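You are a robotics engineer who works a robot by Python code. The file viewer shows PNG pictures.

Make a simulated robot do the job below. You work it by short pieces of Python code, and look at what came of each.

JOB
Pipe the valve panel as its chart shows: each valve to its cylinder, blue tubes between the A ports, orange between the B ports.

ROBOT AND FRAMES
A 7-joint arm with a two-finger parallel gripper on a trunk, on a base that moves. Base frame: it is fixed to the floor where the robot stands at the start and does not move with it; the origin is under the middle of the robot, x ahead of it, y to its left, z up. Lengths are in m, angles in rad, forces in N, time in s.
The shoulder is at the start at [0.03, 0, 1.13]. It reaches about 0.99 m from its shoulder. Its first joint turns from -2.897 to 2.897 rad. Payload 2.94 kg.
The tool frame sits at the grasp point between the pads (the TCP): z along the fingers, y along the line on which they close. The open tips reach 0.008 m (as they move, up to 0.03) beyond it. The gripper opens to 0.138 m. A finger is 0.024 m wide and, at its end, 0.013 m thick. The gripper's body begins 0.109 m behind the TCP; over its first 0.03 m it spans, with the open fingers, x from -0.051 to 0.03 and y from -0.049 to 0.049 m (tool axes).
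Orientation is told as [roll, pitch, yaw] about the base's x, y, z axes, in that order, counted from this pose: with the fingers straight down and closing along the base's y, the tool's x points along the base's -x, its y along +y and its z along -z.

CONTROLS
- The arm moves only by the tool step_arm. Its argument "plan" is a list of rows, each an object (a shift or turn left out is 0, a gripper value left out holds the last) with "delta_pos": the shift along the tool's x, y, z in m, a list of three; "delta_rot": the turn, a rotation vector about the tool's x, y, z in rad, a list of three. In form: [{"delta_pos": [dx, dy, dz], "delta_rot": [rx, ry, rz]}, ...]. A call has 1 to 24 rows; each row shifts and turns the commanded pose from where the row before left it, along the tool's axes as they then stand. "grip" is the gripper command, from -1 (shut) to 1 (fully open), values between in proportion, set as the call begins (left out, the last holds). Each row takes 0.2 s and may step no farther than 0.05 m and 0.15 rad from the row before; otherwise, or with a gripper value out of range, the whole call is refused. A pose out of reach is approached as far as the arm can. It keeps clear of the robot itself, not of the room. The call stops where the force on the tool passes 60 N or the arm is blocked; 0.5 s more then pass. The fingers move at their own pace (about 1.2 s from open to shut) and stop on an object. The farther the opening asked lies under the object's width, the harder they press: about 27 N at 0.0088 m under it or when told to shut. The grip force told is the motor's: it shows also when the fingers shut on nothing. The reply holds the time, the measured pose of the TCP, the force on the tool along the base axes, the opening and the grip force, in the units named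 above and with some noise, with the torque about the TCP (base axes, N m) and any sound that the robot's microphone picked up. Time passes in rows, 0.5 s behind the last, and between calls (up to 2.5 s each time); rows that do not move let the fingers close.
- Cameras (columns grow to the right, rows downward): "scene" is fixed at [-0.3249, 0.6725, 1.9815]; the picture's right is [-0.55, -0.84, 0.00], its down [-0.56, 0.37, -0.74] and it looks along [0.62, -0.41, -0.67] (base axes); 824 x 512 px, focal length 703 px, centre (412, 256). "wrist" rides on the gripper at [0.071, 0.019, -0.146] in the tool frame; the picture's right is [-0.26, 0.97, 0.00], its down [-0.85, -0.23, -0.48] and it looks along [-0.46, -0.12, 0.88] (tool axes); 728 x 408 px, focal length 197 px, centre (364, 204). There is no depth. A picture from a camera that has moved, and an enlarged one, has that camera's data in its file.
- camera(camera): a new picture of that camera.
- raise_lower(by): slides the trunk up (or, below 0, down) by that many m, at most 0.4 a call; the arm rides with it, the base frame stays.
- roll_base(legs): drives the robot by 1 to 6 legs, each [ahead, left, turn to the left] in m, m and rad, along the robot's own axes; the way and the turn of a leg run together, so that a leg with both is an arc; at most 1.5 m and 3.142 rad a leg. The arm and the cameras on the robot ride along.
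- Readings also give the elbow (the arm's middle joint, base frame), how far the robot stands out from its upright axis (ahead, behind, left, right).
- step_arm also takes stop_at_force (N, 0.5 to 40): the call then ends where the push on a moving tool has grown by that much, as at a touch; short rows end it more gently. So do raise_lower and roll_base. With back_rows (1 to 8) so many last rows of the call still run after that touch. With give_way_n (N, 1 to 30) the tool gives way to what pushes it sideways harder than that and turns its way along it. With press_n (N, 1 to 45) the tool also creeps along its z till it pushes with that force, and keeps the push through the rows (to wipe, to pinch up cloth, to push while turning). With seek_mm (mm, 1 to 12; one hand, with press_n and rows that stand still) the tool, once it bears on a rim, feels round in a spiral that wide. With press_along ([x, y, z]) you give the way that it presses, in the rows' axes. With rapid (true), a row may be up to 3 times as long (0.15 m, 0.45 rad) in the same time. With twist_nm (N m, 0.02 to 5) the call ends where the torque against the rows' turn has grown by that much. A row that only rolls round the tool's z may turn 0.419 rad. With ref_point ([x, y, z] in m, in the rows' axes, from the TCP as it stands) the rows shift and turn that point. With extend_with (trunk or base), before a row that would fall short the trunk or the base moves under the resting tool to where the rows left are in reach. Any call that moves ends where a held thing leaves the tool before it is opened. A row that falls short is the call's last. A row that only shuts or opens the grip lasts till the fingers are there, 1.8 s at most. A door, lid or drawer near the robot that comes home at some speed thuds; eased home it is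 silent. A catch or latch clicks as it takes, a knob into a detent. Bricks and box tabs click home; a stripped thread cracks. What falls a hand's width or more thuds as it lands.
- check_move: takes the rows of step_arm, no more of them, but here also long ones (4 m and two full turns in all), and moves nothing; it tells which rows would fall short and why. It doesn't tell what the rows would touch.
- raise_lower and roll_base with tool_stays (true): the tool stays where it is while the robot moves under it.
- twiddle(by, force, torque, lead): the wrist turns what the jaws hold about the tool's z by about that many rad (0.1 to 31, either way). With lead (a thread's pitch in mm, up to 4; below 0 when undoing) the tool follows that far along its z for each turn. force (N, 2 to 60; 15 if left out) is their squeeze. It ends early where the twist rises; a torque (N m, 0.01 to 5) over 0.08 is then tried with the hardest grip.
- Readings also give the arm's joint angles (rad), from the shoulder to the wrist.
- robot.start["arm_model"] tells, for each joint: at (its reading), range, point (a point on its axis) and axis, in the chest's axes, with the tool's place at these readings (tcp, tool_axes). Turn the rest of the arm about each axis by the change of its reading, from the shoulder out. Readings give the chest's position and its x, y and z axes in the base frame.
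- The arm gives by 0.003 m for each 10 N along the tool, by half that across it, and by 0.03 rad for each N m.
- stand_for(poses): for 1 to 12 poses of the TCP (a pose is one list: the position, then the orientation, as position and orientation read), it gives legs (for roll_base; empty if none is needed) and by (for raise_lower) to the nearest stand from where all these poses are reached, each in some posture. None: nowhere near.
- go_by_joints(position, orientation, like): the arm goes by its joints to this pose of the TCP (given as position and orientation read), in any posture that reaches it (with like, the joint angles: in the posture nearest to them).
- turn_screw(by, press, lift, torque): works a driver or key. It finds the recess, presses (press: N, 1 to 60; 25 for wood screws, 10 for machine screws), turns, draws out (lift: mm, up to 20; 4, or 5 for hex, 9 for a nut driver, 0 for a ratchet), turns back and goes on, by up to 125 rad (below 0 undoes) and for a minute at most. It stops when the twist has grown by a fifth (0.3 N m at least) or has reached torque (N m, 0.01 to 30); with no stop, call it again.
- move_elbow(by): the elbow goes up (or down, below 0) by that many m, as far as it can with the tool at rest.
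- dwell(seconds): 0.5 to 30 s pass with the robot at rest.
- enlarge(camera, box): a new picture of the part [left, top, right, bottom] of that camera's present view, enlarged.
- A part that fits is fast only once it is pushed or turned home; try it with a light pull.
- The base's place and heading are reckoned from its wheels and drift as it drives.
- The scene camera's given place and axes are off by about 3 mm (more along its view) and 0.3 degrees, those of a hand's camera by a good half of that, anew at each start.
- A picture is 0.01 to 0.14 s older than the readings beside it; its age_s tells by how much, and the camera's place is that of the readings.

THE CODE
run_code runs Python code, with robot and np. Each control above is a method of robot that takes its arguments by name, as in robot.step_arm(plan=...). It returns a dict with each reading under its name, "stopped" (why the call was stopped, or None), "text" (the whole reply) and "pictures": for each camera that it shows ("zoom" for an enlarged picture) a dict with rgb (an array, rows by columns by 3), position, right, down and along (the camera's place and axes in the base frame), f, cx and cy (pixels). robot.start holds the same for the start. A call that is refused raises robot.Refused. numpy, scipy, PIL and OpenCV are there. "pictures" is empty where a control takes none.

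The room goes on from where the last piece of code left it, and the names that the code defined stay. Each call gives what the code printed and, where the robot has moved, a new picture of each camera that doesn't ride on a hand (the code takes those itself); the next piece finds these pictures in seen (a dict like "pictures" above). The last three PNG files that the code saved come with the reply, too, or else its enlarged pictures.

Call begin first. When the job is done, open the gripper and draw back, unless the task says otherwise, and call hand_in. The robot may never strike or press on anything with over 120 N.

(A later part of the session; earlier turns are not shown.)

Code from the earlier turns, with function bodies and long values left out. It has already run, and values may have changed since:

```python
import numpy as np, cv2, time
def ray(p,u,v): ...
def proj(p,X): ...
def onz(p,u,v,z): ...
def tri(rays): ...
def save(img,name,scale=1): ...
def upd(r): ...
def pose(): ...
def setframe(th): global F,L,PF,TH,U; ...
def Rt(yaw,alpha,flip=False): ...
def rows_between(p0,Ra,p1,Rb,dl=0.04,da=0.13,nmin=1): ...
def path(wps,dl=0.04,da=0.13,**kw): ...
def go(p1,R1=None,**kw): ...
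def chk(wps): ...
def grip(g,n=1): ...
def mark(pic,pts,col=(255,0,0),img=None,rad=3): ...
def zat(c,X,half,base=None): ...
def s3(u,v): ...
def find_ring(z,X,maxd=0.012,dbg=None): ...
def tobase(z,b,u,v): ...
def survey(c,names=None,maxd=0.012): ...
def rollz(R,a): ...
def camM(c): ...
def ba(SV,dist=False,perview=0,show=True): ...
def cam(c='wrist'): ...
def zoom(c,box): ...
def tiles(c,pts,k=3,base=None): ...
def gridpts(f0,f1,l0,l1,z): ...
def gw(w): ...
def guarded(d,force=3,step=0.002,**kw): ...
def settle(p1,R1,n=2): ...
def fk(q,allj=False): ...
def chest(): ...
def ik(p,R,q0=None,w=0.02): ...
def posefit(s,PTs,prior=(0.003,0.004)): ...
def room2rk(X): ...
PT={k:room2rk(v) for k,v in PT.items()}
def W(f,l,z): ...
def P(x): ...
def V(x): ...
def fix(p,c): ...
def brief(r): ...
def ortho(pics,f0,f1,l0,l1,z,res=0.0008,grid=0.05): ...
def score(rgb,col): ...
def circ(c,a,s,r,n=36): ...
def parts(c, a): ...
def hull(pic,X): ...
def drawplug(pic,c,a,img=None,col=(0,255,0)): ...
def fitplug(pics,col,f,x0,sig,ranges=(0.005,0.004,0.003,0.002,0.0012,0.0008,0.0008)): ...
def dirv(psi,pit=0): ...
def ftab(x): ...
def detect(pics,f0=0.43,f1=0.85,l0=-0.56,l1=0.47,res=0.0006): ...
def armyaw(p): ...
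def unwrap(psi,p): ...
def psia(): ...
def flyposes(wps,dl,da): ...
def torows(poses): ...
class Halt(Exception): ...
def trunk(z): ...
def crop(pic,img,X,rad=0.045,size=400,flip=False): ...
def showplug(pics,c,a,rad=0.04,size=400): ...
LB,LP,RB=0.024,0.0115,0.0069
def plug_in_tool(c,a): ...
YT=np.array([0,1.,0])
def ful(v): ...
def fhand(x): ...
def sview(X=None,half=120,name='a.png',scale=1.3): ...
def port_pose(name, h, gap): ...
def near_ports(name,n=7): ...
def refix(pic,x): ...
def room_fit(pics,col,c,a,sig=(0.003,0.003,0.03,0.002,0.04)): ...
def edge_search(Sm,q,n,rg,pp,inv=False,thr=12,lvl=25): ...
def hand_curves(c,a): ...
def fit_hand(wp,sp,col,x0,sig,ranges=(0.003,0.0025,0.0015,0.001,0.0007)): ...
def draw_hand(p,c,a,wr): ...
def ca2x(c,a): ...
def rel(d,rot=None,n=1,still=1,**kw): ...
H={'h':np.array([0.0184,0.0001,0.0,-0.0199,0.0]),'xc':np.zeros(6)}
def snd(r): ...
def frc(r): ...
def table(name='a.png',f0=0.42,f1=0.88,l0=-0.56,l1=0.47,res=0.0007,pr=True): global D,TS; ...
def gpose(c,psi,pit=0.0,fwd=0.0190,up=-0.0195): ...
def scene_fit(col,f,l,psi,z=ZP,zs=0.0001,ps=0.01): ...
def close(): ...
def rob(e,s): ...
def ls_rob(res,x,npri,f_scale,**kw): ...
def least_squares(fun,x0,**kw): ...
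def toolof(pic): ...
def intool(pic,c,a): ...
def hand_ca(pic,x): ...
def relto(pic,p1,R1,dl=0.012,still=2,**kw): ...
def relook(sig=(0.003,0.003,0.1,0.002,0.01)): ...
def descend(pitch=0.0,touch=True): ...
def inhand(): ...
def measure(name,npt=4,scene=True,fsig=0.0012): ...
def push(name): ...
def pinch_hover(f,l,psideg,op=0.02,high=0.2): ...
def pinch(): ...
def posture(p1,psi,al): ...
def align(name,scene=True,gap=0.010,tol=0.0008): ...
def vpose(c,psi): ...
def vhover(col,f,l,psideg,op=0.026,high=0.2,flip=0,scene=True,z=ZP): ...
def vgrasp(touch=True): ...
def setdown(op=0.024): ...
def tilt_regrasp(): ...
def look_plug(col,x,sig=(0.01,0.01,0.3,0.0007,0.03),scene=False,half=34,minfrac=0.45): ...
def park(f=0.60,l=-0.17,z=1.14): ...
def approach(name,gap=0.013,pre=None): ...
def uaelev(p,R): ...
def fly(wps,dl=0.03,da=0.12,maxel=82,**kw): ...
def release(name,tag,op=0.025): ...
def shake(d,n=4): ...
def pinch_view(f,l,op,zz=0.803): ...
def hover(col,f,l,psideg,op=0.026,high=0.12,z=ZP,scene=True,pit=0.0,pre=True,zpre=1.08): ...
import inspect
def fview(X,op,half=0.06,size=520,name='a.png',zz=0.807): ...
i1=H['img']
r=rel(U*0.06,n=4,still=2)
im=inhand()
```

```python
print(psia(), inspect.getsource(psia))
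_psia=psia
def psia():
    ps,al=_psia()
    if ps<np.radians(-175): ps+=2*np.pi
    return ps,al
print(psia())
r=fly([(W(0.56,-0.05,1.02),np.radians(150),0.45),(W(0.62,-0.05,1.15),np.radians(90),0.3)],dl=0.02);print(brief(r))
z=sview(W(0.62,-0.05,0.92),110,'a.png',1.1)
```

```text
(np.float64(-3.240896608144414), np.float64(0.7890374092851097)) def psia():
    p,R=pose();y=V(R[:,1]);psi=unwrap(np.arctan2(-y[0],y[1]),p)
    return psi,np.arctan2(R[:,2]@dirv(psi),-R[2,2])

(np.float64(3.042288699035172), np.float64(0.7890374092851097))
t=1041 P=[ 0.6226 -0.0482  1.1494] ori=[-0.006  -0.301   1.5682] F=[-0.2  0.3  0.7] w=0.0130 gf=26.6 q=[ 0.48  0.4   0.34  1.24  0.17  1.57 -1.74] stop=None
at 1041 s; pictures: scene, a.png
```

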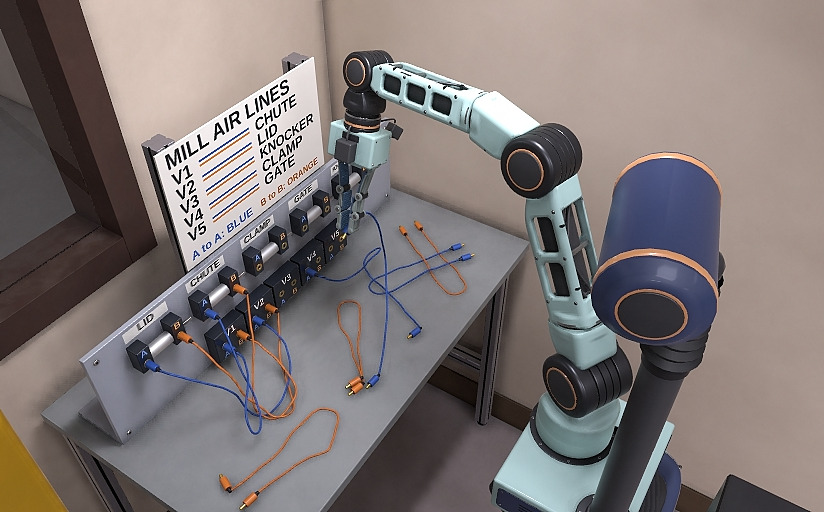

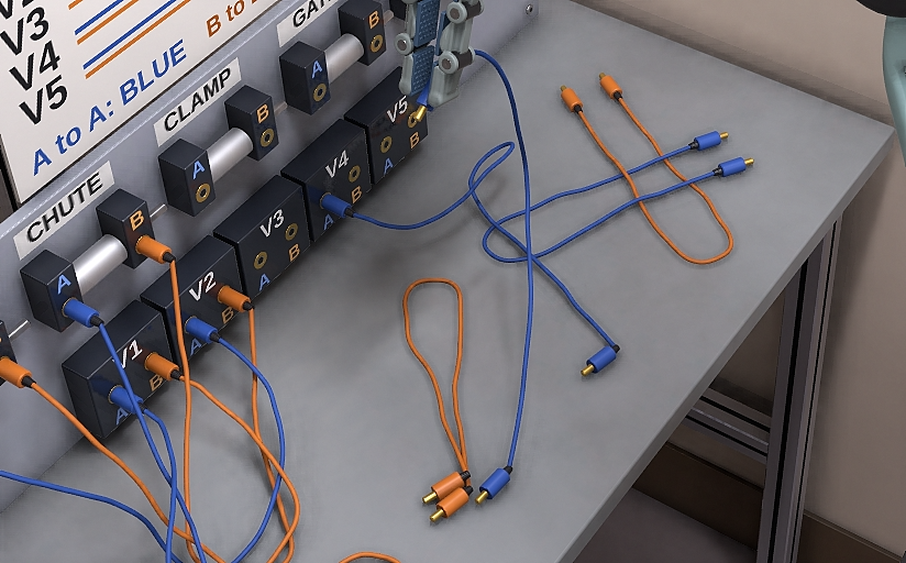

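```python
r=fly([(W(0.60,0.0,1.20),np.radians(30),0.25)],dl=0.015)
trunk(1.22)
r=fly([(W(0.575,-0.01,1.39),np.radians(-10),0.2),(W(0.56,-0.04,1.39),np.radians(-30),0.2)],dl=0.008);r=upd(robot.dwell(seconds=4));print(brief(r))
def hang(X,zz=0.85):
    b=cam();zw=zat('wrist',X,45,b);zs=zat('scene',X,60);q=P(X)
    pts=[W(round(q[0],2)+f,round(q[1],2)+l,zz) for f in (-0.025,0.025) for l in (-0.025,0.025)]
    save(np.hstack([mark(zw,pts)[:408],mark(zs,pts)[50:458]]),'a.png',0.85);print('marks',[np.round(P(p),3).tolist() for p in pts],[np.round(proj(zw,p)*0.85).tolist() for p in pts])
hang(W(0.52,-0.02,0.86))
```

```text
Traceback (most recent call last):
  File "code122", line 3, in <module>
    r=fly([(W(0.575,-0.01,1.39),np.radians(-10),0.2),(W(0.56,-0.04,1.39),np.radians(-30),0.2)],dl=0.008);r=upd(robot.dwell(seconds=4));print(brief(r))
  File "code64", line 9, in fly
    if max(el)>max(maxel,e0+0.5):raise Halt('upper arm would stand at %.0f deg at step %d/%d'%(max(el),int(np.argmax(el)),len(el)))
                                 ^^^^^^^^^^^^^^^^^^^^^^^^^^^^^^^^^^^^^^^^^^^^^^^^^^^^^^^^^^^^^^^^^^^^^^^^^^^^^^^^^^^^^^^^^^^^^^^^^^
Halt: upper arm would stand at 82 deg at step 11/12
at 1045 s; pictures: scene
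```

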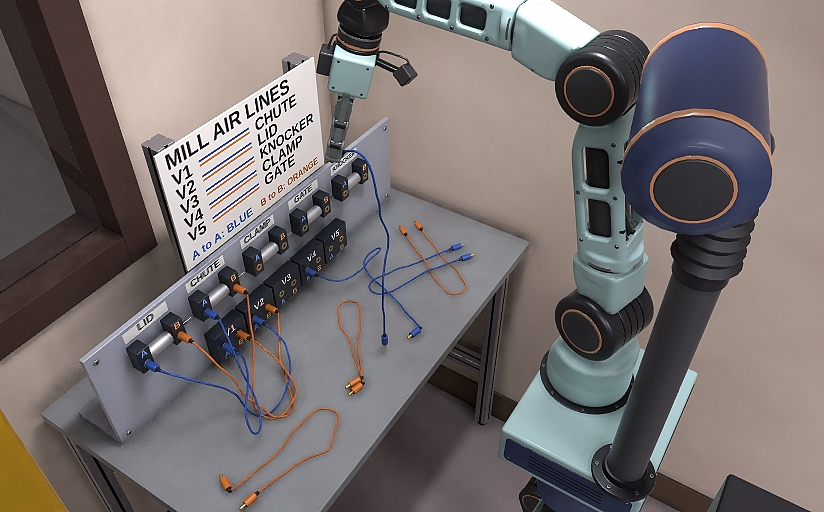

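```python
r=fly([(W(0.585,-0.01,1.385),np.radians(0),0.1),(W(0.555,-0.04,1.385),np.radians(-30),0.05)],dl=0.008,da=0.06);r=upd(robot.dwell(seconds=4));print(brief(r))
def hang(X,zz=0.85):
    b=cam();zw=zat('wrist',X,45,b);zs=zat('scene',X,60);q=P(X)
    pts=[W(round(q[0],2)+f,round(q[1],2)+l,zz) for f in (-0.025,0.025) for l in (-0.025,0.025)]
    save(np.hstack([mark(zw,pts)[:408],mark(zs,pts)[50:458]]),'a.png',0.85);print('marks',[np.round(P(p),3).tolist() for p in pts],[np.round(proj(zw,p)*0.85).tolist() for p in pts])
hang(W(0.52,-0.02,0.86))
```

```text
t=1056 P=[ 0.5551 -0.0401  1.3867] ori=[-0.004  -0.048  -0.5198] F=[ 0.2  0.1 -0.2] w=0.0130 gf=27.3 q=[ 0.18  0.14  0.13  1.27 -0.04  1.68  0.46] stop=None
marks [[0.495, -0.045, 0.85], [0.495, 0.005, 0.85], [0.545, -0.045, 0.85], [0.545, 0.005, 0.85]] [[266.0, 174.0], [310.0, 122.0], [311.0, 222.0], [355.0, 173.0]]
at 1056 s; pictures: scene, a.png
```

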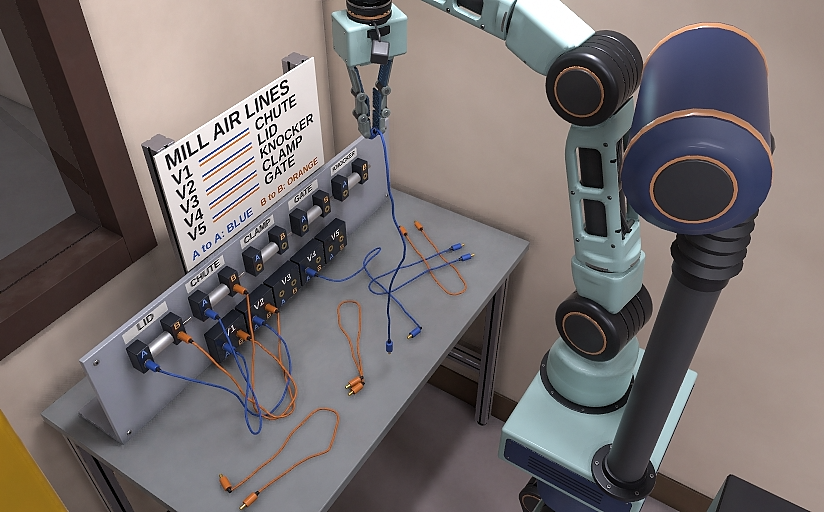

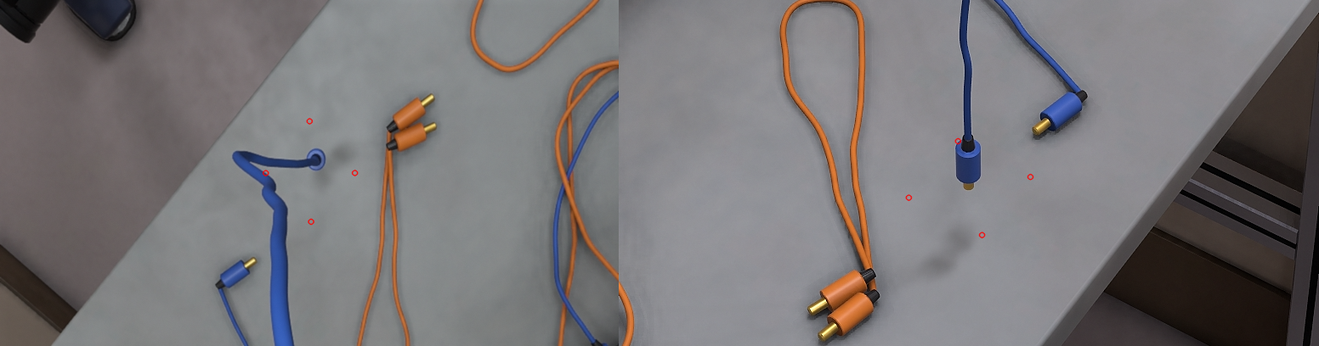

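```python
r=fly([(W(0.55,-0.065,1.365),np.radians(-30),0.05)],dl=0.006);r=upd(robot.dwell(seconds=2))
r=fly([(W(0.55,-0.06,1.33),np.radians(-30),0.05),(W(0.55,0.01,1.305),np.radians(-30),0.05),(W(0.56,0.11,1.235),np.radians(-40),0.1),(W(0.60,0.17,1.15),np.radians(-50),0.2)],dl=0.01);print(brief(r))
z=sview(W(0.58,0.05,0.88),110,'a.png',1.1)
```

```text
t=1067 P=[0.5982 0.1723 1.1498] ori=[ 0.001  -0.202  -0.8708] F=[-1.  -0.1  0.3] w=0.0130 gf=27.0 q=[-0.26  0.38  0.24  1.66 -0.33  1.09  1.5 ] stop=None
at 1067 s; pictures: scene, a.png
```

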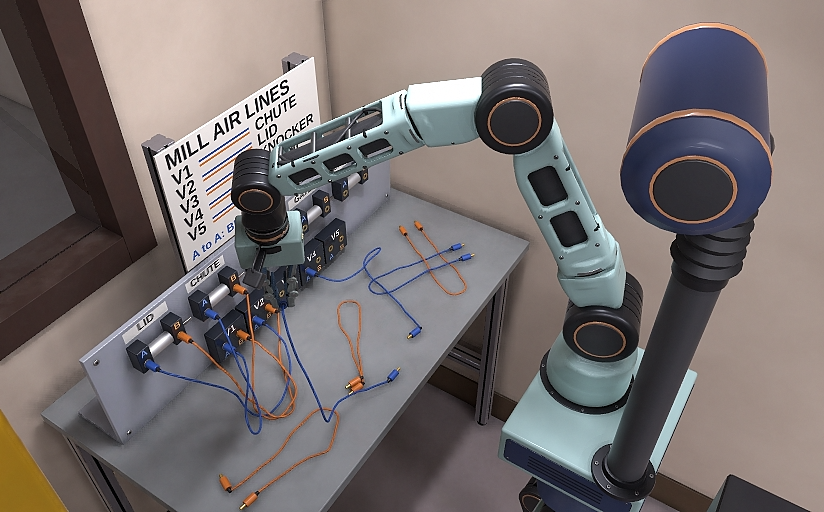

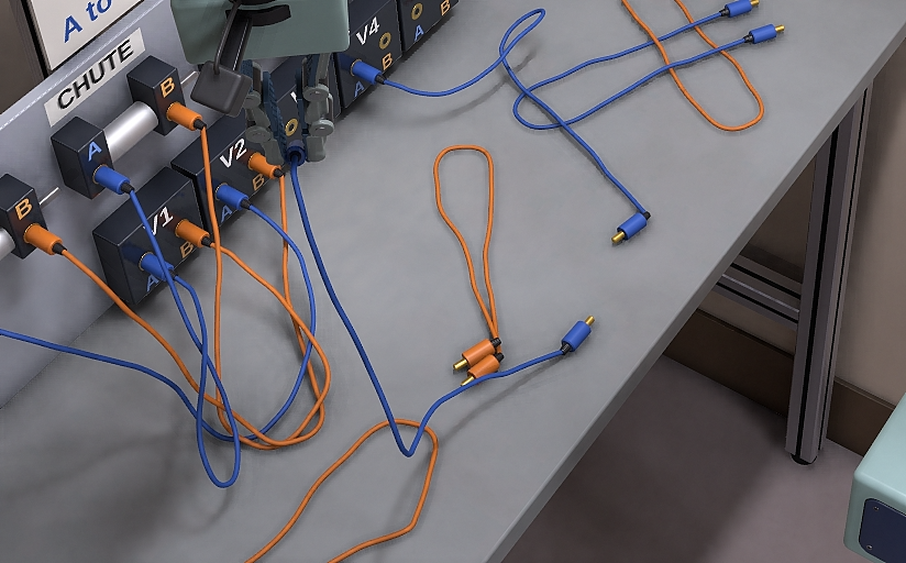

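```python
r=upd(robot.raise_lower(by=-0.10));print(brief(r))
r=upd(robot.raise_lower(by=float(0.98-chest()[0][2]),tool_stays=True));print(brief(r))
r=fly([(W(0.62,0.12,0.99),np.radians(-40),0.35),(W(0.66,0.0,0.97),np.radians(-15),0.55),(W(0.69,-0.025,0.95),0,0.7)],dl=0.012);print(brief(r))
z=sview(W(0.62,0.02,0.85),100,'a.png',1.1)
```

```text
t=1069 P=[0.5986 0.1713 1.0508] ori=[ 0.001  -0.2    -0.8708] F=[-0.5  0.2  0. ] w=0.0130 gf=26.7 q=[-0.24  0.39  0.28  1.66 -0.34  1.09  1.51] stop=None
t=1072 P=[0.5968 0.1718 1.0497] ori=[-0.005  -0.201  -0.8698] F=[ 0.6  0.3 -0.3] w=0.0130 gf=27.1 q=[-0.23  0.32  0.3   1.35 -0.29  1.46  1.41] stop=None
t=1077 P=[ 0.6922 -0.0243  0.9474] ori=[ 0.003  -0.701  -0.0008] F=[-0.7  0.5  0. ] w=0.0130 gf=26.5 q=[ 0.38  0.18  0.35  2.02 -0.05  0.26 -0.02] stop=None
at 1077 s; pictures: scene, a.png
```

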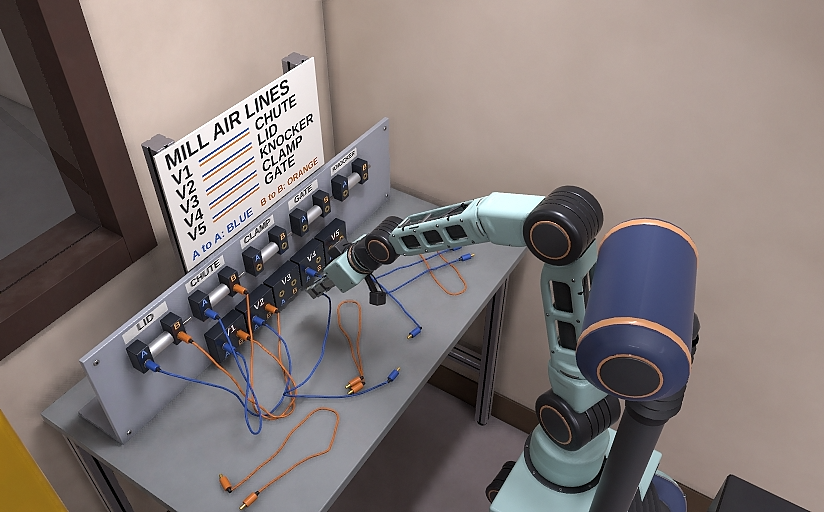

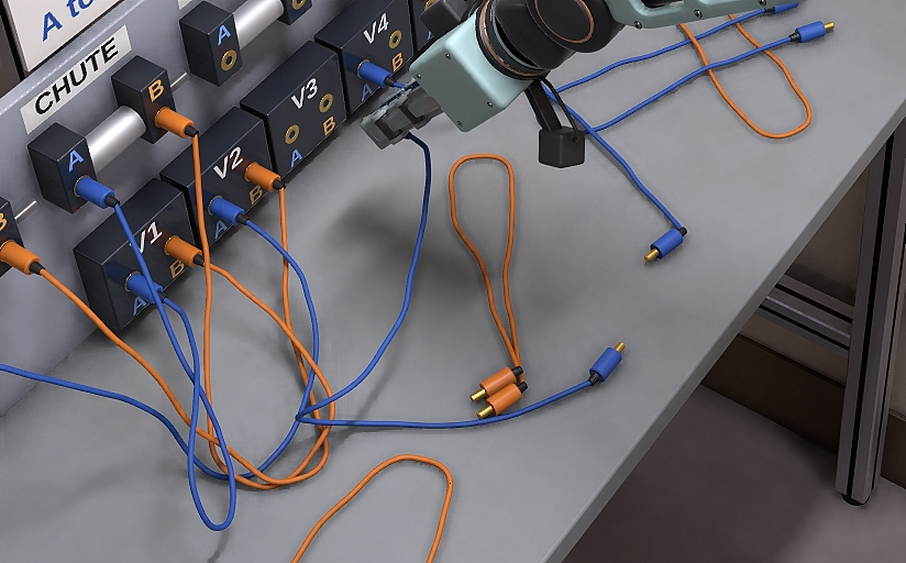

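```python
r=upd(robot.raise_lower(by=float(0.95-chest()[0][2]),tool_stays=True))
approach('V3A');align('V3A')
save(H['img'],'a.png')
```

```text
t=1082 P=[ 0.7569 -0.0287  0.8769] ori=[-0.003  -0.785  -0.0028] F=[-0.8 -0.2 -1.4] w=0.0130 gf=27.1 q=[ 0.18  0.37  0.16  1.92 -0.17  0.07  0.1 ] stop=None
V3A rings 3 0.05 camoff [ 1.2 -1.   0.2] {'front': 24, 'rel': 30, 'pin': 4} tip-port mm [-12.9  -0.6  -2.7] yaw/pitch -0.006 -0.019 in hand [ 20.3   0.  -21.4]
V3A rings 3 0.06 camoff [-0.1  0.3  0.7] {'front': 24, 'rel': 30, 'pin': 17} tip-port mm [-14.7   0.1   1.5] yaw/pitch -0.007 -0.037 in hand [ 15.9   0.5 -19.8]
V3A rings 3 0.03 camoff [-0.4  0.7 -0.5] {'front': 24, 'rel': 30, 'pin': 9} tip-port mm [-3.3  0.3 -0.8] yaw/pitch -0.001 -0.007 in hand [ 22.3  -0.1 -22.1]
V3A rings 3 0.05 camoff [ 0.3  0.  -0. ] {'front': 24, 'rel': 30, 'pin': 16} tip-port mm [-16.9   0.4   1.7] yaw/pitch -0.008 -0.036 in hand [ 15.9   0.5 -19.8]
V3A rings 3 0.04 camoff [ 1.1 -0.1  0.4] {'front': 24, 'rel': 30, 'pin': 8} tip-port mm [-2.4 -1.6 -1.6] yaw/pitch 0.001 -0.004 in hand [ 23.1  -0.2 -22.4]
at 1085 s; pictures: scene, a.png
```

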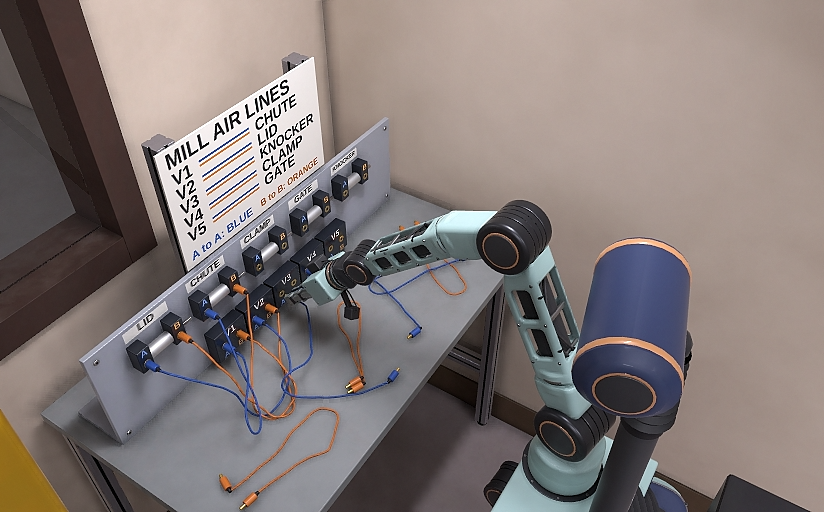

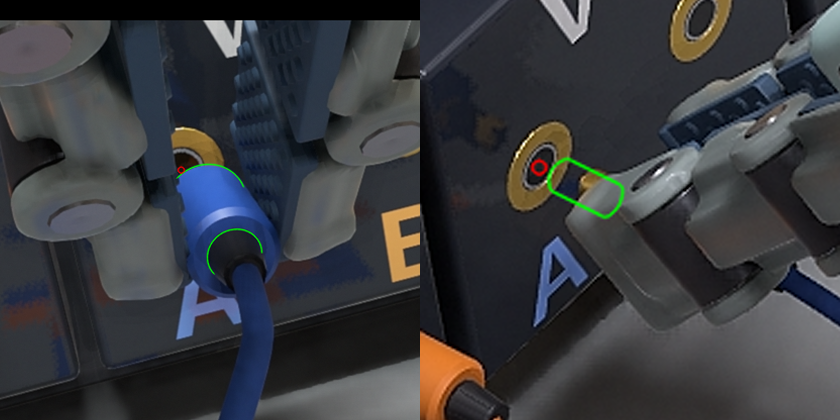

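```python
print(H['h'],LB,LP)
H['h'][0]=0.0193
rel(-F*0.004,still=2)
align('V3A',scene=False)
save(H['img'],'a.png')
```

```text
[ 0.0202  0.0008  0.     -0.0209  0.    ] 0.024 0.0115
V3A rings 3 0.04 camoff [0.7 1.5 0. ] {'front': 24, 'rel': 30, 'pin': 0} tip-port mm [-10.   -0.3  -0.2] yaw/pitch -0.004 -0.020 in hand [ 19.5   0.1 -21.1]
at 1086 s; pictures: scene, a.png
```

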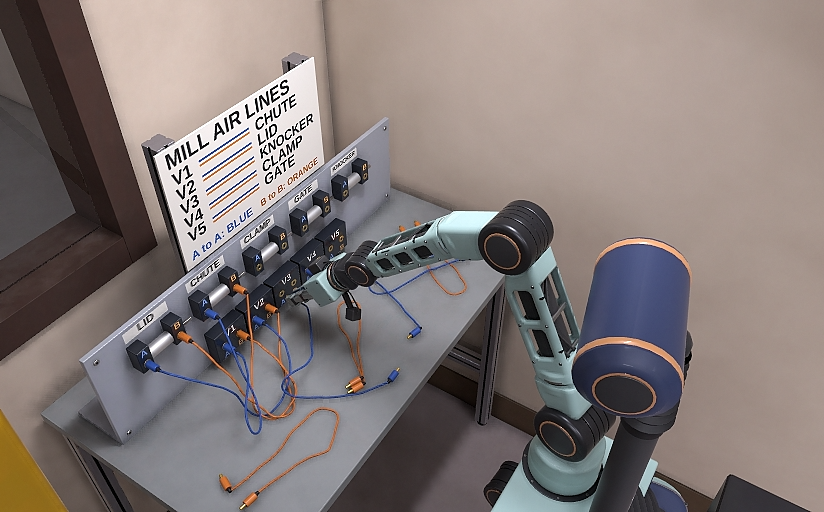

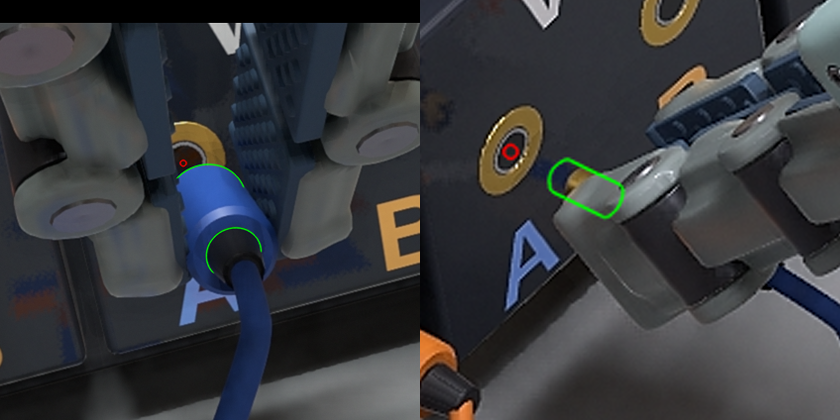

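```python
H['h'][0]=0.0172;H['h'][3]=-0.0203
align('V3A',scene=False)
i1=H['img']
push('V3A')
def seated(name):
    b=cam();z=zat('wrist',PT[name]-F*0.015,40,b);zs=zat('scene',PT[name],43)
    return np.hstack([crop(z,z['rgb'],PT[name]-F*0.015,0.04,420,True),crop(zs,zs['rgb'],PT[name],0.04,420,False)])
save(np.hstack([i1,seated('V3A')]),'a.png',0.8)
```

```text
V3A rings 3 0.04 camoff [0.6 1.5 0. ] {'front': 23, 'rel': 30, 'pin': 0} tip-port mm [-12.   -0.    0.4] yaw/pitch -0.004 -0.025 in hand [ 17.5   0.4 -20.3]
772:[0, 0, 0] 774:[0, 0, 0] 775:[0, 0, 0] 777:[0, 0, -1] 777:[-3, 0, 1] 780:[-4, 1, 0] 781:[-6, 2, 1] 781:[-7, 3, 0] 781:[-10, 1, 1] 783:[-12, 2, 1] 786:[-11, 0, 0]* 786:[-13, 0, 0] 786:[-18, 0, 0] snap True cmd depth 22
pull 786:[-3, 0, 0] 786:[-1, 0, -1] 788:[3, 0, -1] 788:[5, -1, -3] w 0.013
at 1104 s; pictures: scene, a.png
```

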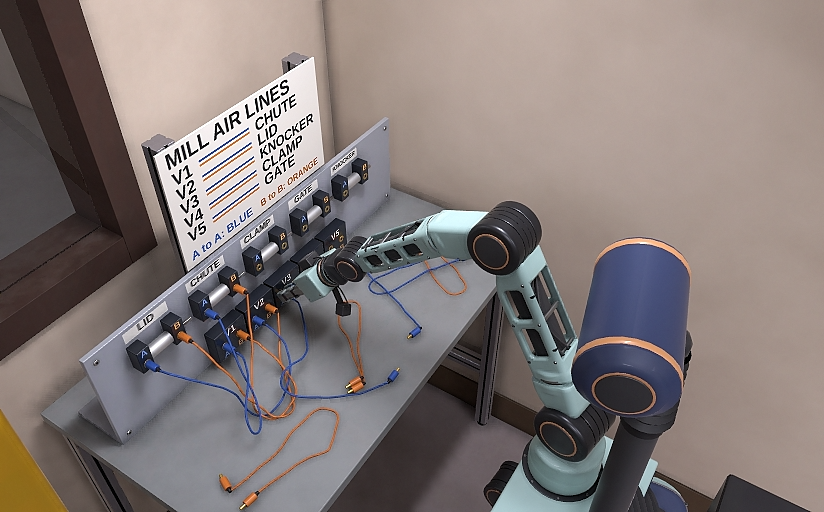

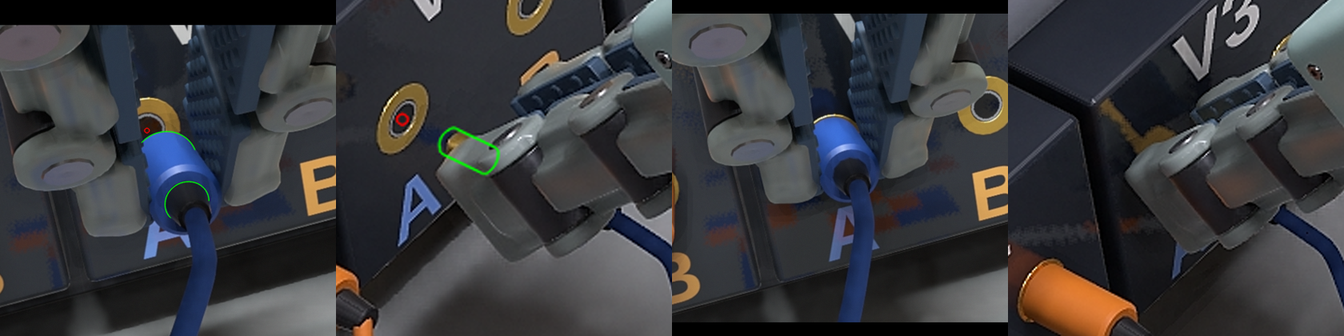

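```python
release('V3A','B2');park();table(l0=-0.40,l1=0.42)
```

```text
released [ 0.6 -0.4 -1.1]
posture t=1110 P=[ 0.5994 -0.169   1.1407] ori=[ 0.006  -0.356  -0.0038] F=[ 0.7  0.  -0.2] w=0.0248 gf=0.0 q=[ 0.49  0.14  0.09  1.26  0.13  1.42 -0.4 ] stop=None
b 0.527 -0.132 79; b 0.501 -0.006 -89; o 0.844 0.081 -10; o 0.844 -0.014 -16; o 0.626 0.365 -21; o 0.564 0.365 84
at 1110 s; pictures: scene, a.png
```

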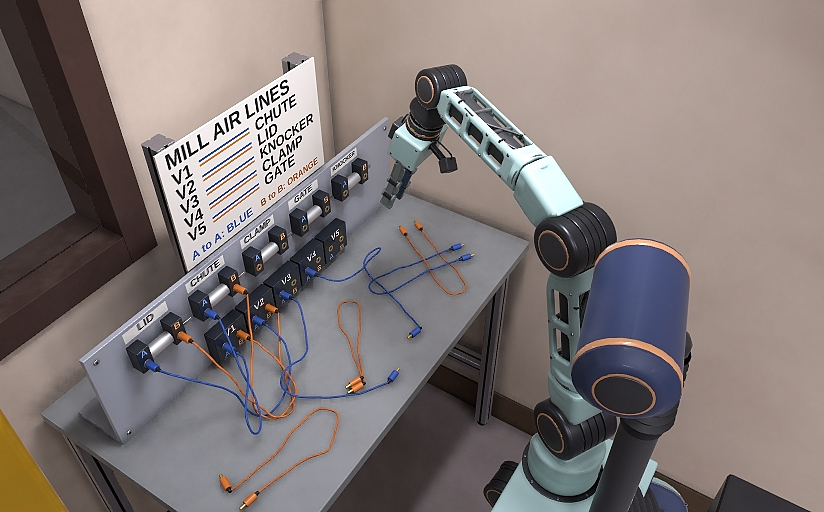

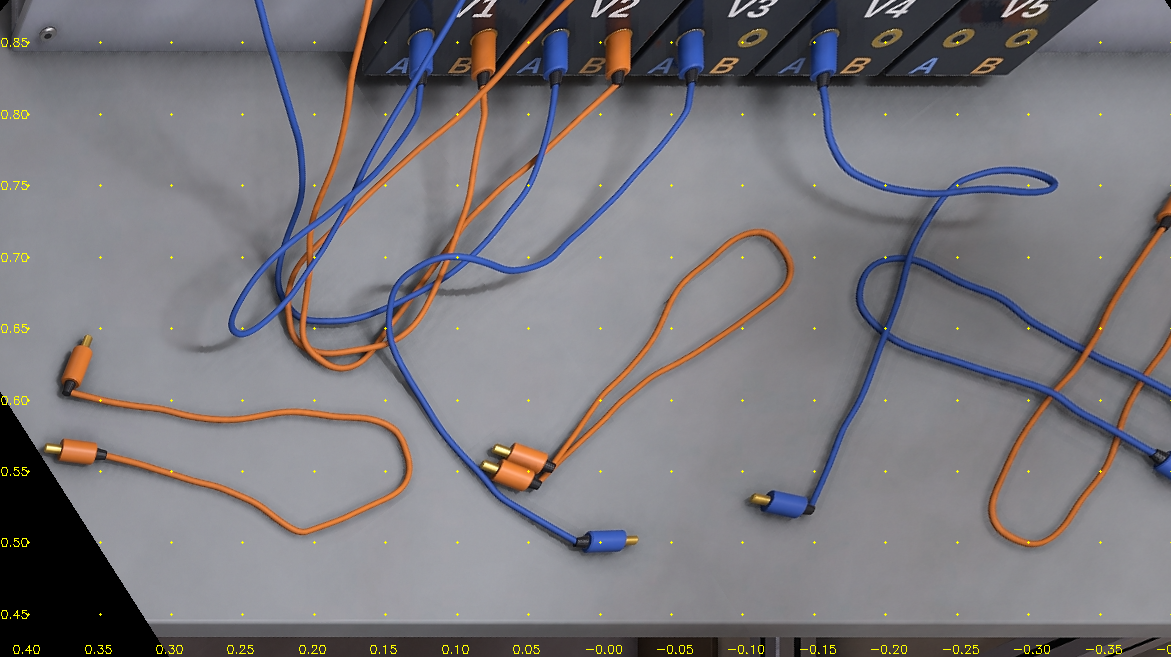

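```python
trunk(1.03)
pinch_hover(0.632,-0.060,-59,op=0.018)
save(H['img'],'a.png')
```

```text
t=1116 P=[ 0.633  -0.0598  0.8695] ori=[-0.008  -0.001  -1.0258] F=[-0.1  0.1 -0.2] w=0.0179 gf=0.0 q=[ 0.09  0.54 -0.03  1.66  0.01  0.95  0.9 ] stop=None
at 1116 s; pictures: scene, a.png
```

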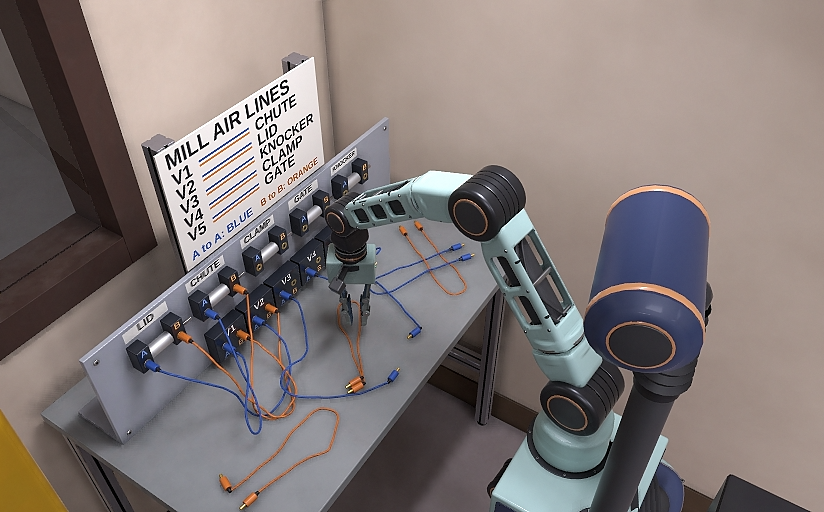

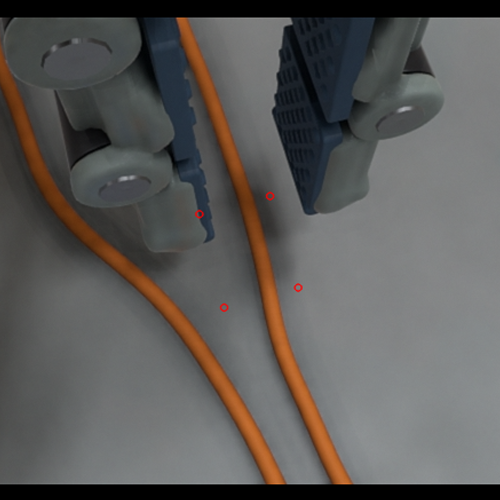

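```python
d=dirv(np.radians(-59));n=dirv(np.radians(-149))
rel(d*0.007+n*0.002,still=1)
pinch()
p,_=pose()
r=fly([(p+U*0.008,None,0.0),(W(0.612,-0.135,0.838),np.radians(-75),0.0)],dl=0.006);print(brief(r))
z=sview(W(0.59,-0.03,0.81),60,'a.png',1.0)
```

```text
touch [ 0.6331 -0.068   0.8302]
w 0.0017 27.4 [-0.1  0.3  0.5]
t=1126 P=[ 0.6101 -0.1351  0.835 ] ori=[ 0.008   0.001  -1.3088] F=[ 0.5  0.4 -0.2] w=0.0014 gf=26.8 q=[ 0.19  0.57 -0.1   1.72  0.08  0.85  0.97] stop=None
at 1126 s; pictures: scene, a.png
```

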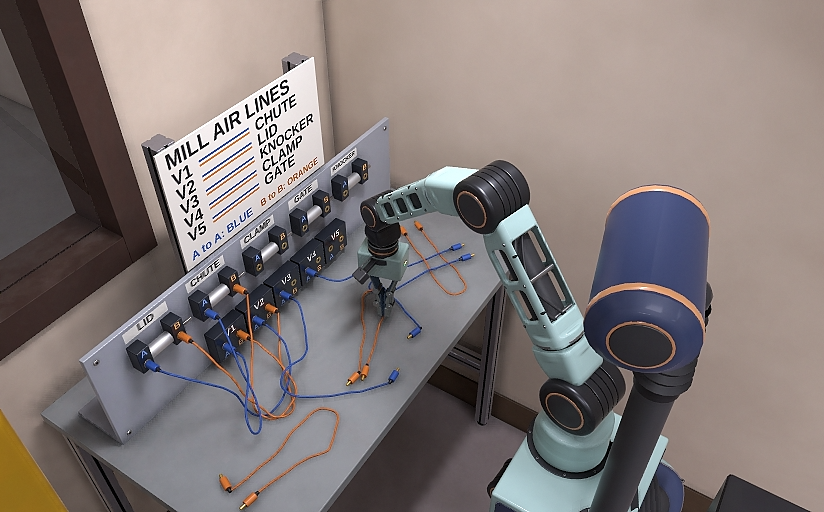

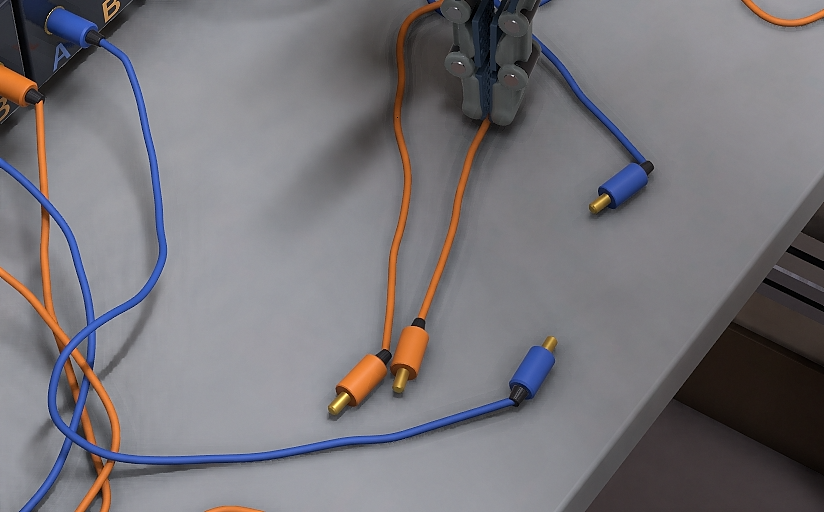

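```python
r=fly([(W(0.608,-0.160,0.838),np.radians(-72),0.0)],dl=0.005)
setdown(op=0.02)
r=rel(U*0.03,n=3,still=2)
z=sview(W(0.59,-0.06,0.81),60,'a.png',1.0)
```

```text
set down touch [ 0.6103 -0.1605  0.8281]
at 1133 s; pictures: scene, a.png
```

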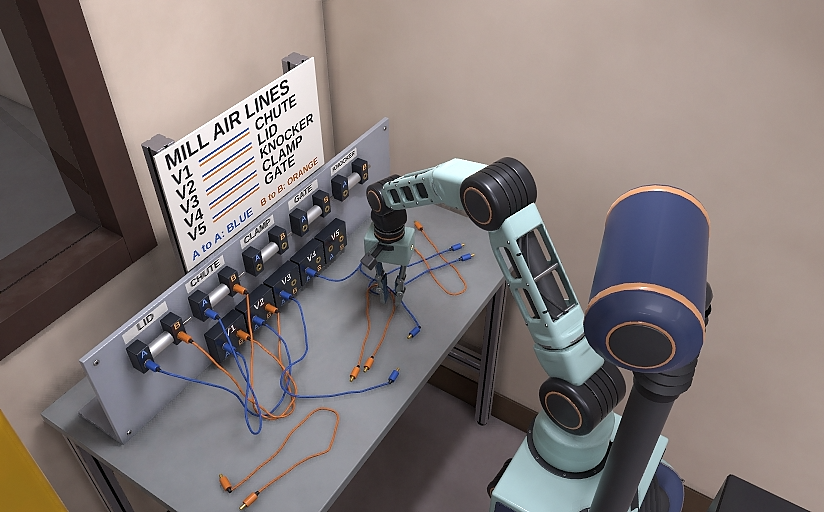

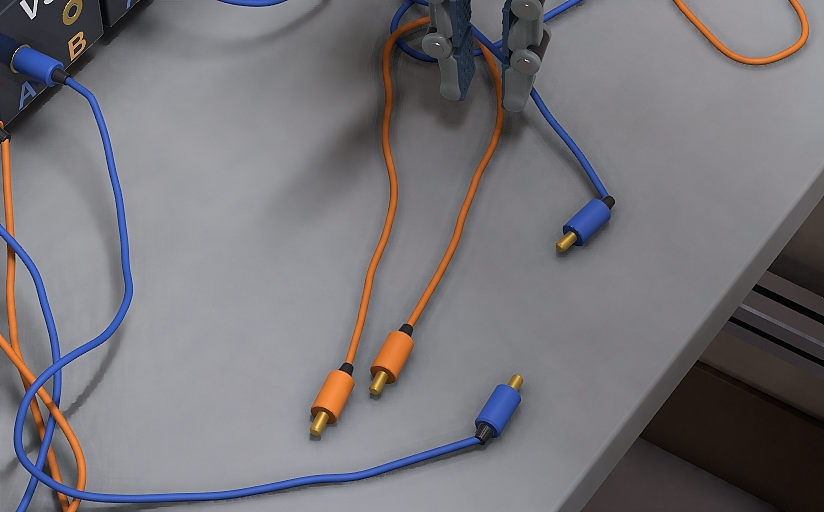

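```python
fly([(W(0.61,-0.16,0.98),None,0.05),(W(0.60,-0.22,1.16),0,0.3)])
table(l0=-0.32,l1=0.18,f1=0.80,res=0.0005)
```

```text
b 0.529 -0.133 85; b 0.500 -0.006 -84; o 0.574 0.030 104; o 0.563 -0.006 102
at 1136 s; pictures: scene, a.png
```

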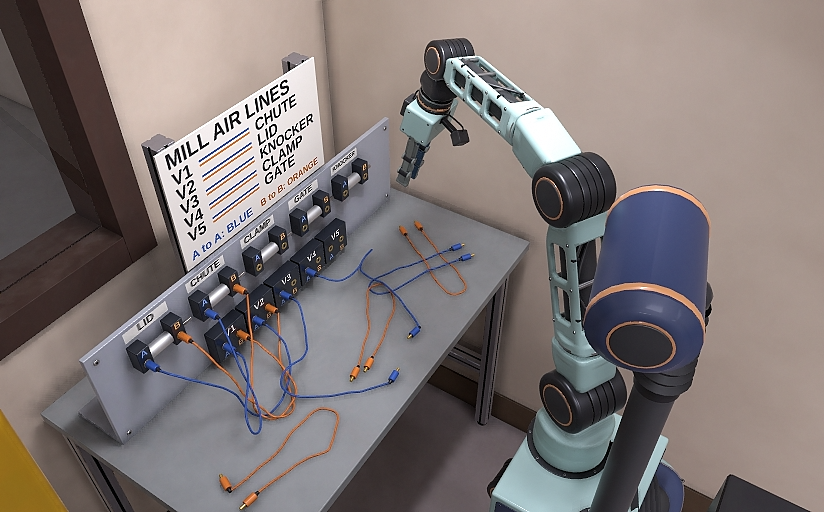

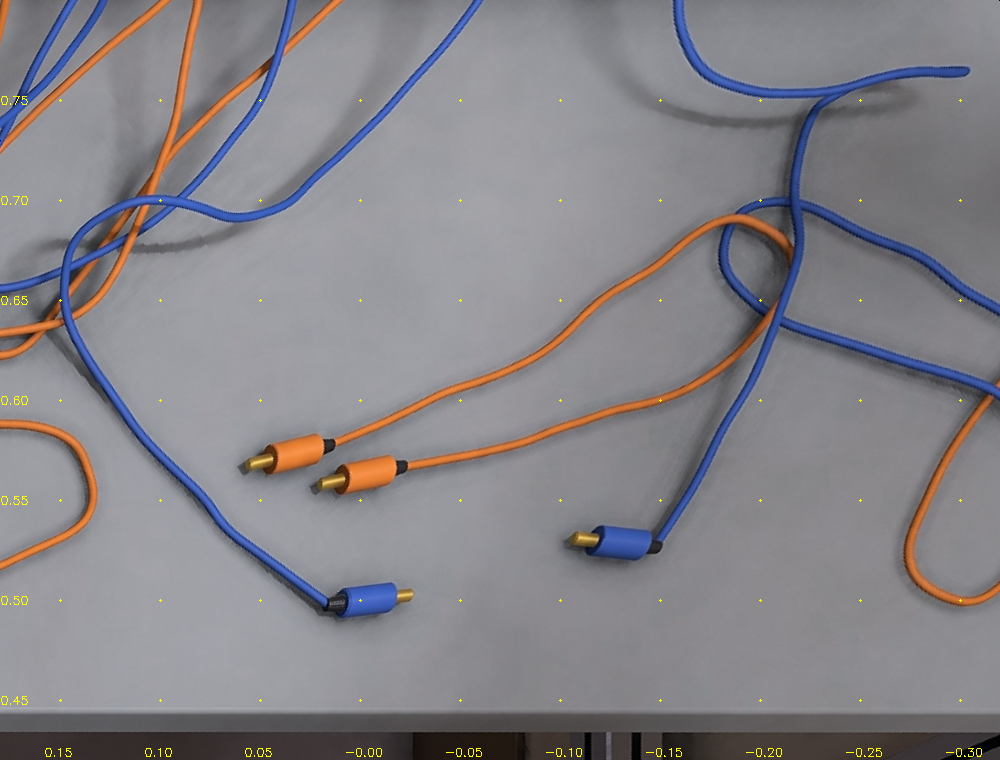

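```python
r=upd(robot.raise_lower(by=float(1.0-chest()[0][2]),tool_stays=True))
hover('o',0.563,-0.006,102,op=0.020)
x=H['x'];c,a=ftab(x);n=np.cross(U,a)
pts=[c+a*s+n*t-U*0.004 for s in (-0.008,0.008) for t in (-0.023,-0.010,0.010,0.023)]
z=zat('wrist',c,55)
save(np.hstack([crop(z,mark(z,pts),c,0.05,500,True),np.pad(H['img'][:,420:840],((40,40),(0,0),(0,0)))]),'a.png')
```

```text
scene plug [ 0.5626 -0.0025  0.8068] psi 102.4 pitch 0.5 err 0.08 frac 1.00
t=1143 P=[ 0.5684 -0.0211  0.8737] ori=[-0.006  -0.783   1.7972] F=[-0.7  0.7 -0.2] w=0.0200 gf=0.0 q=[ 0.64  0.67  0.34  1.63  0.46  1.34 -2.34] stop=None
plug [ 0.5614 -0.0025  0.8097] psi 101.8 pitch 0.1 err 0.05 frac 0.92
at 1143 s; pictures: scene, a.png
```

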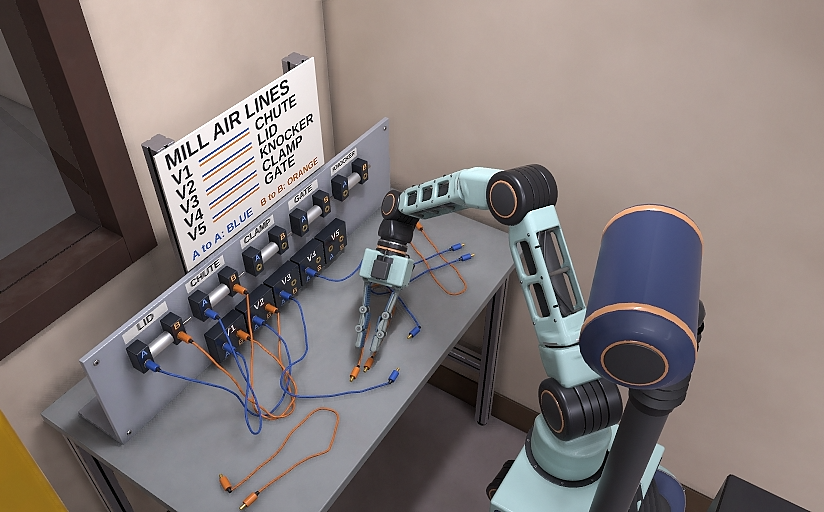

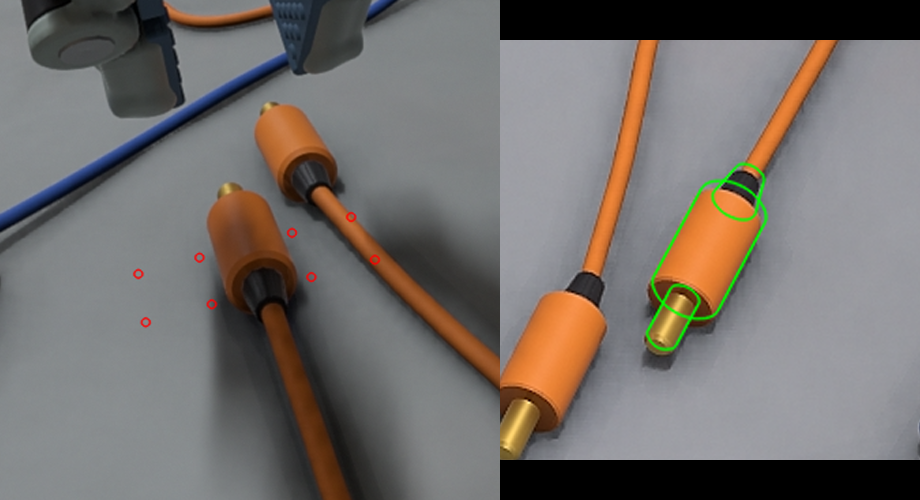

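```python
x=H['x'];c,a=ftab(x);p1,R1=gpose(c,x[2],0.0)
relto(H['pic'],p1-a*0.04+U*0.025,R1,still=0,stop_at_force=5)
rel(-U*0.019,n=3,still=0,stop_at_force=4)
r=guarded(-U*0.012,2.5,0.001);print('touch' if r['stopped'] else 'no touch',P(r['position']))
rel(U*0.0012,still=1)
ct,at=relook();print(np.round(ct*1e3,1),np.round(at,3))
a=ftab(H['x'])[1];n=np.cross(U,a);R=pose()[1]
r=rel(a*(ct[0]-0.021)+R@YT*(ct[1]-0.0008),n=8,still=2,stop_at_force=4);print(brief(r))
r=guarded(-U*0.004,2.5,0.001);print('touch' if r['stopped'] else 'no touch',P(r['position']));r=upd(robot.dwell(seconds=0.5))
ct,at=relook();print(np.round(ct*1e3,1),np.round(at,3))
c,a=ftab(H['x']);save(showplug([H['pic'],zat('scene',c,43)],c,a,size=420),'a.png')
```

```text
touch [ 0.572  -0.0609  0.8293]
plug [ 0.5625 -0.0035  0.8093] psi 101.8 pitch 0.1 err 0.03 frac 0.80
[ 57.5  -0.4 -21.2] [ 1.     0.002 -0.005]
t=1151 P=[ 0.5656 -0.0238  0.8303] ori=[-0.003  -0.792   1.7772] F=[ 0.4  0.6 -0.3] w=0.0200 gf=0.2 q=[ 0.65  0.75  0.34  1.66  0.45  1.26 -2.38] stop=None
touch [ 0.5648 -0.0243  0.8287]
plug [ 0.5616 -0.0009  0.81  ] psi 101.8 pitch 0.0 err 0.02 frac 0.84
[ 22.2   1.3 -19.8] [ 1.     0.002 -0.007]
at 1153 s; pictures: scene, a.png
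```

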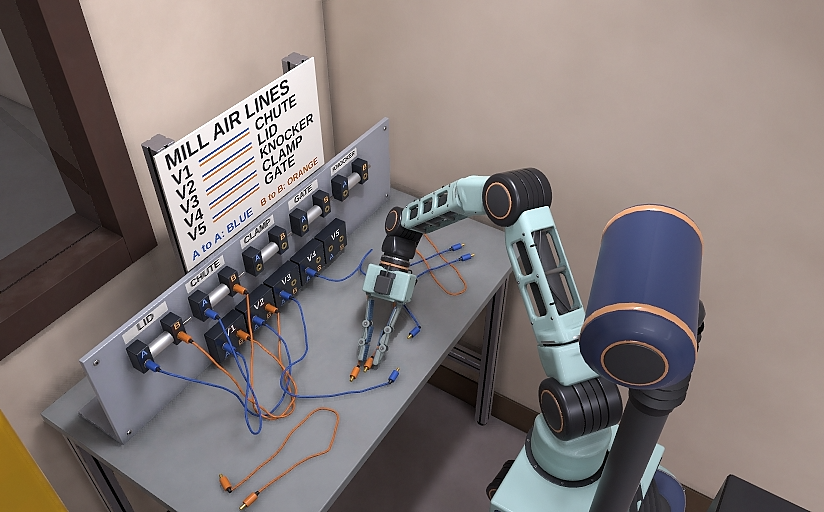

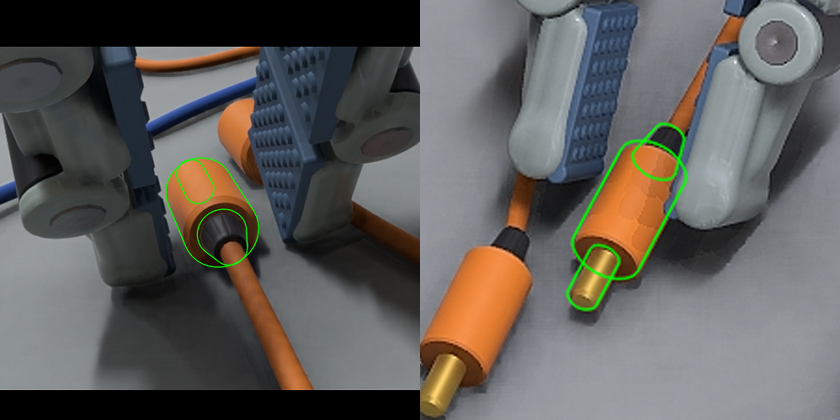

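```python
a=ftab(H['x'])[1];rel(U*0.001,still=0);rel(a*0.002,still=0);rel(-U*0.001,still=2)
ct,at=relook();print(np.round(ct*1e3,1))
close()
r=rel(U*0.06,n=4,still=2);print(brief(r))
im=inhand();save(im,'b.png',0.7)
r=fly([(W(0.58,0.03,1.0),np.radians(80),0.5),(W(0.60,0.02,1.13),np.radians(45),0.25)],dl=0.015);print(brief(r))
z=sview(W(0.60,-0.05,0.92),110,'a.png',1.1)
```

```text
plug [ 0.5624 -0.0013  0.8093] psi 101.8 pitch 0.1 err 0.01 frac 0.82
[ 21.4   1.  -20. ]
closed w=0.0131 gf=26.5 F=[ 0.5 -0.5 -0.3]
t=1157 P=[ 0.5639 -0.0228  0.889 ] ori=[-0.001  -0.792   1.7772] F=[ 0.   0.1 -0.1] w=0.0131 gf=27.2 q=[ 0.66  0.64  0.36  1.64  0.46  1.36 -2.32] stop=None
in hand [ 21.5   0.3 -19.3] [ 0.997  0.022 -0.076] {'front': 23, 'rel': 13, 'pin': 0}
t=1161 P=[0.6002 0.022  1.1298] ori=[-0.001  -0.245   0.7832] F=[-1.1  0.5  0.1] w=0.0131 gf=27.0 q=[ 0.32  0.15  0.31  1.4   0.13  1.42 -0.81] stop=None
at 1161 s; pictures: scene, b.png, a.png
```

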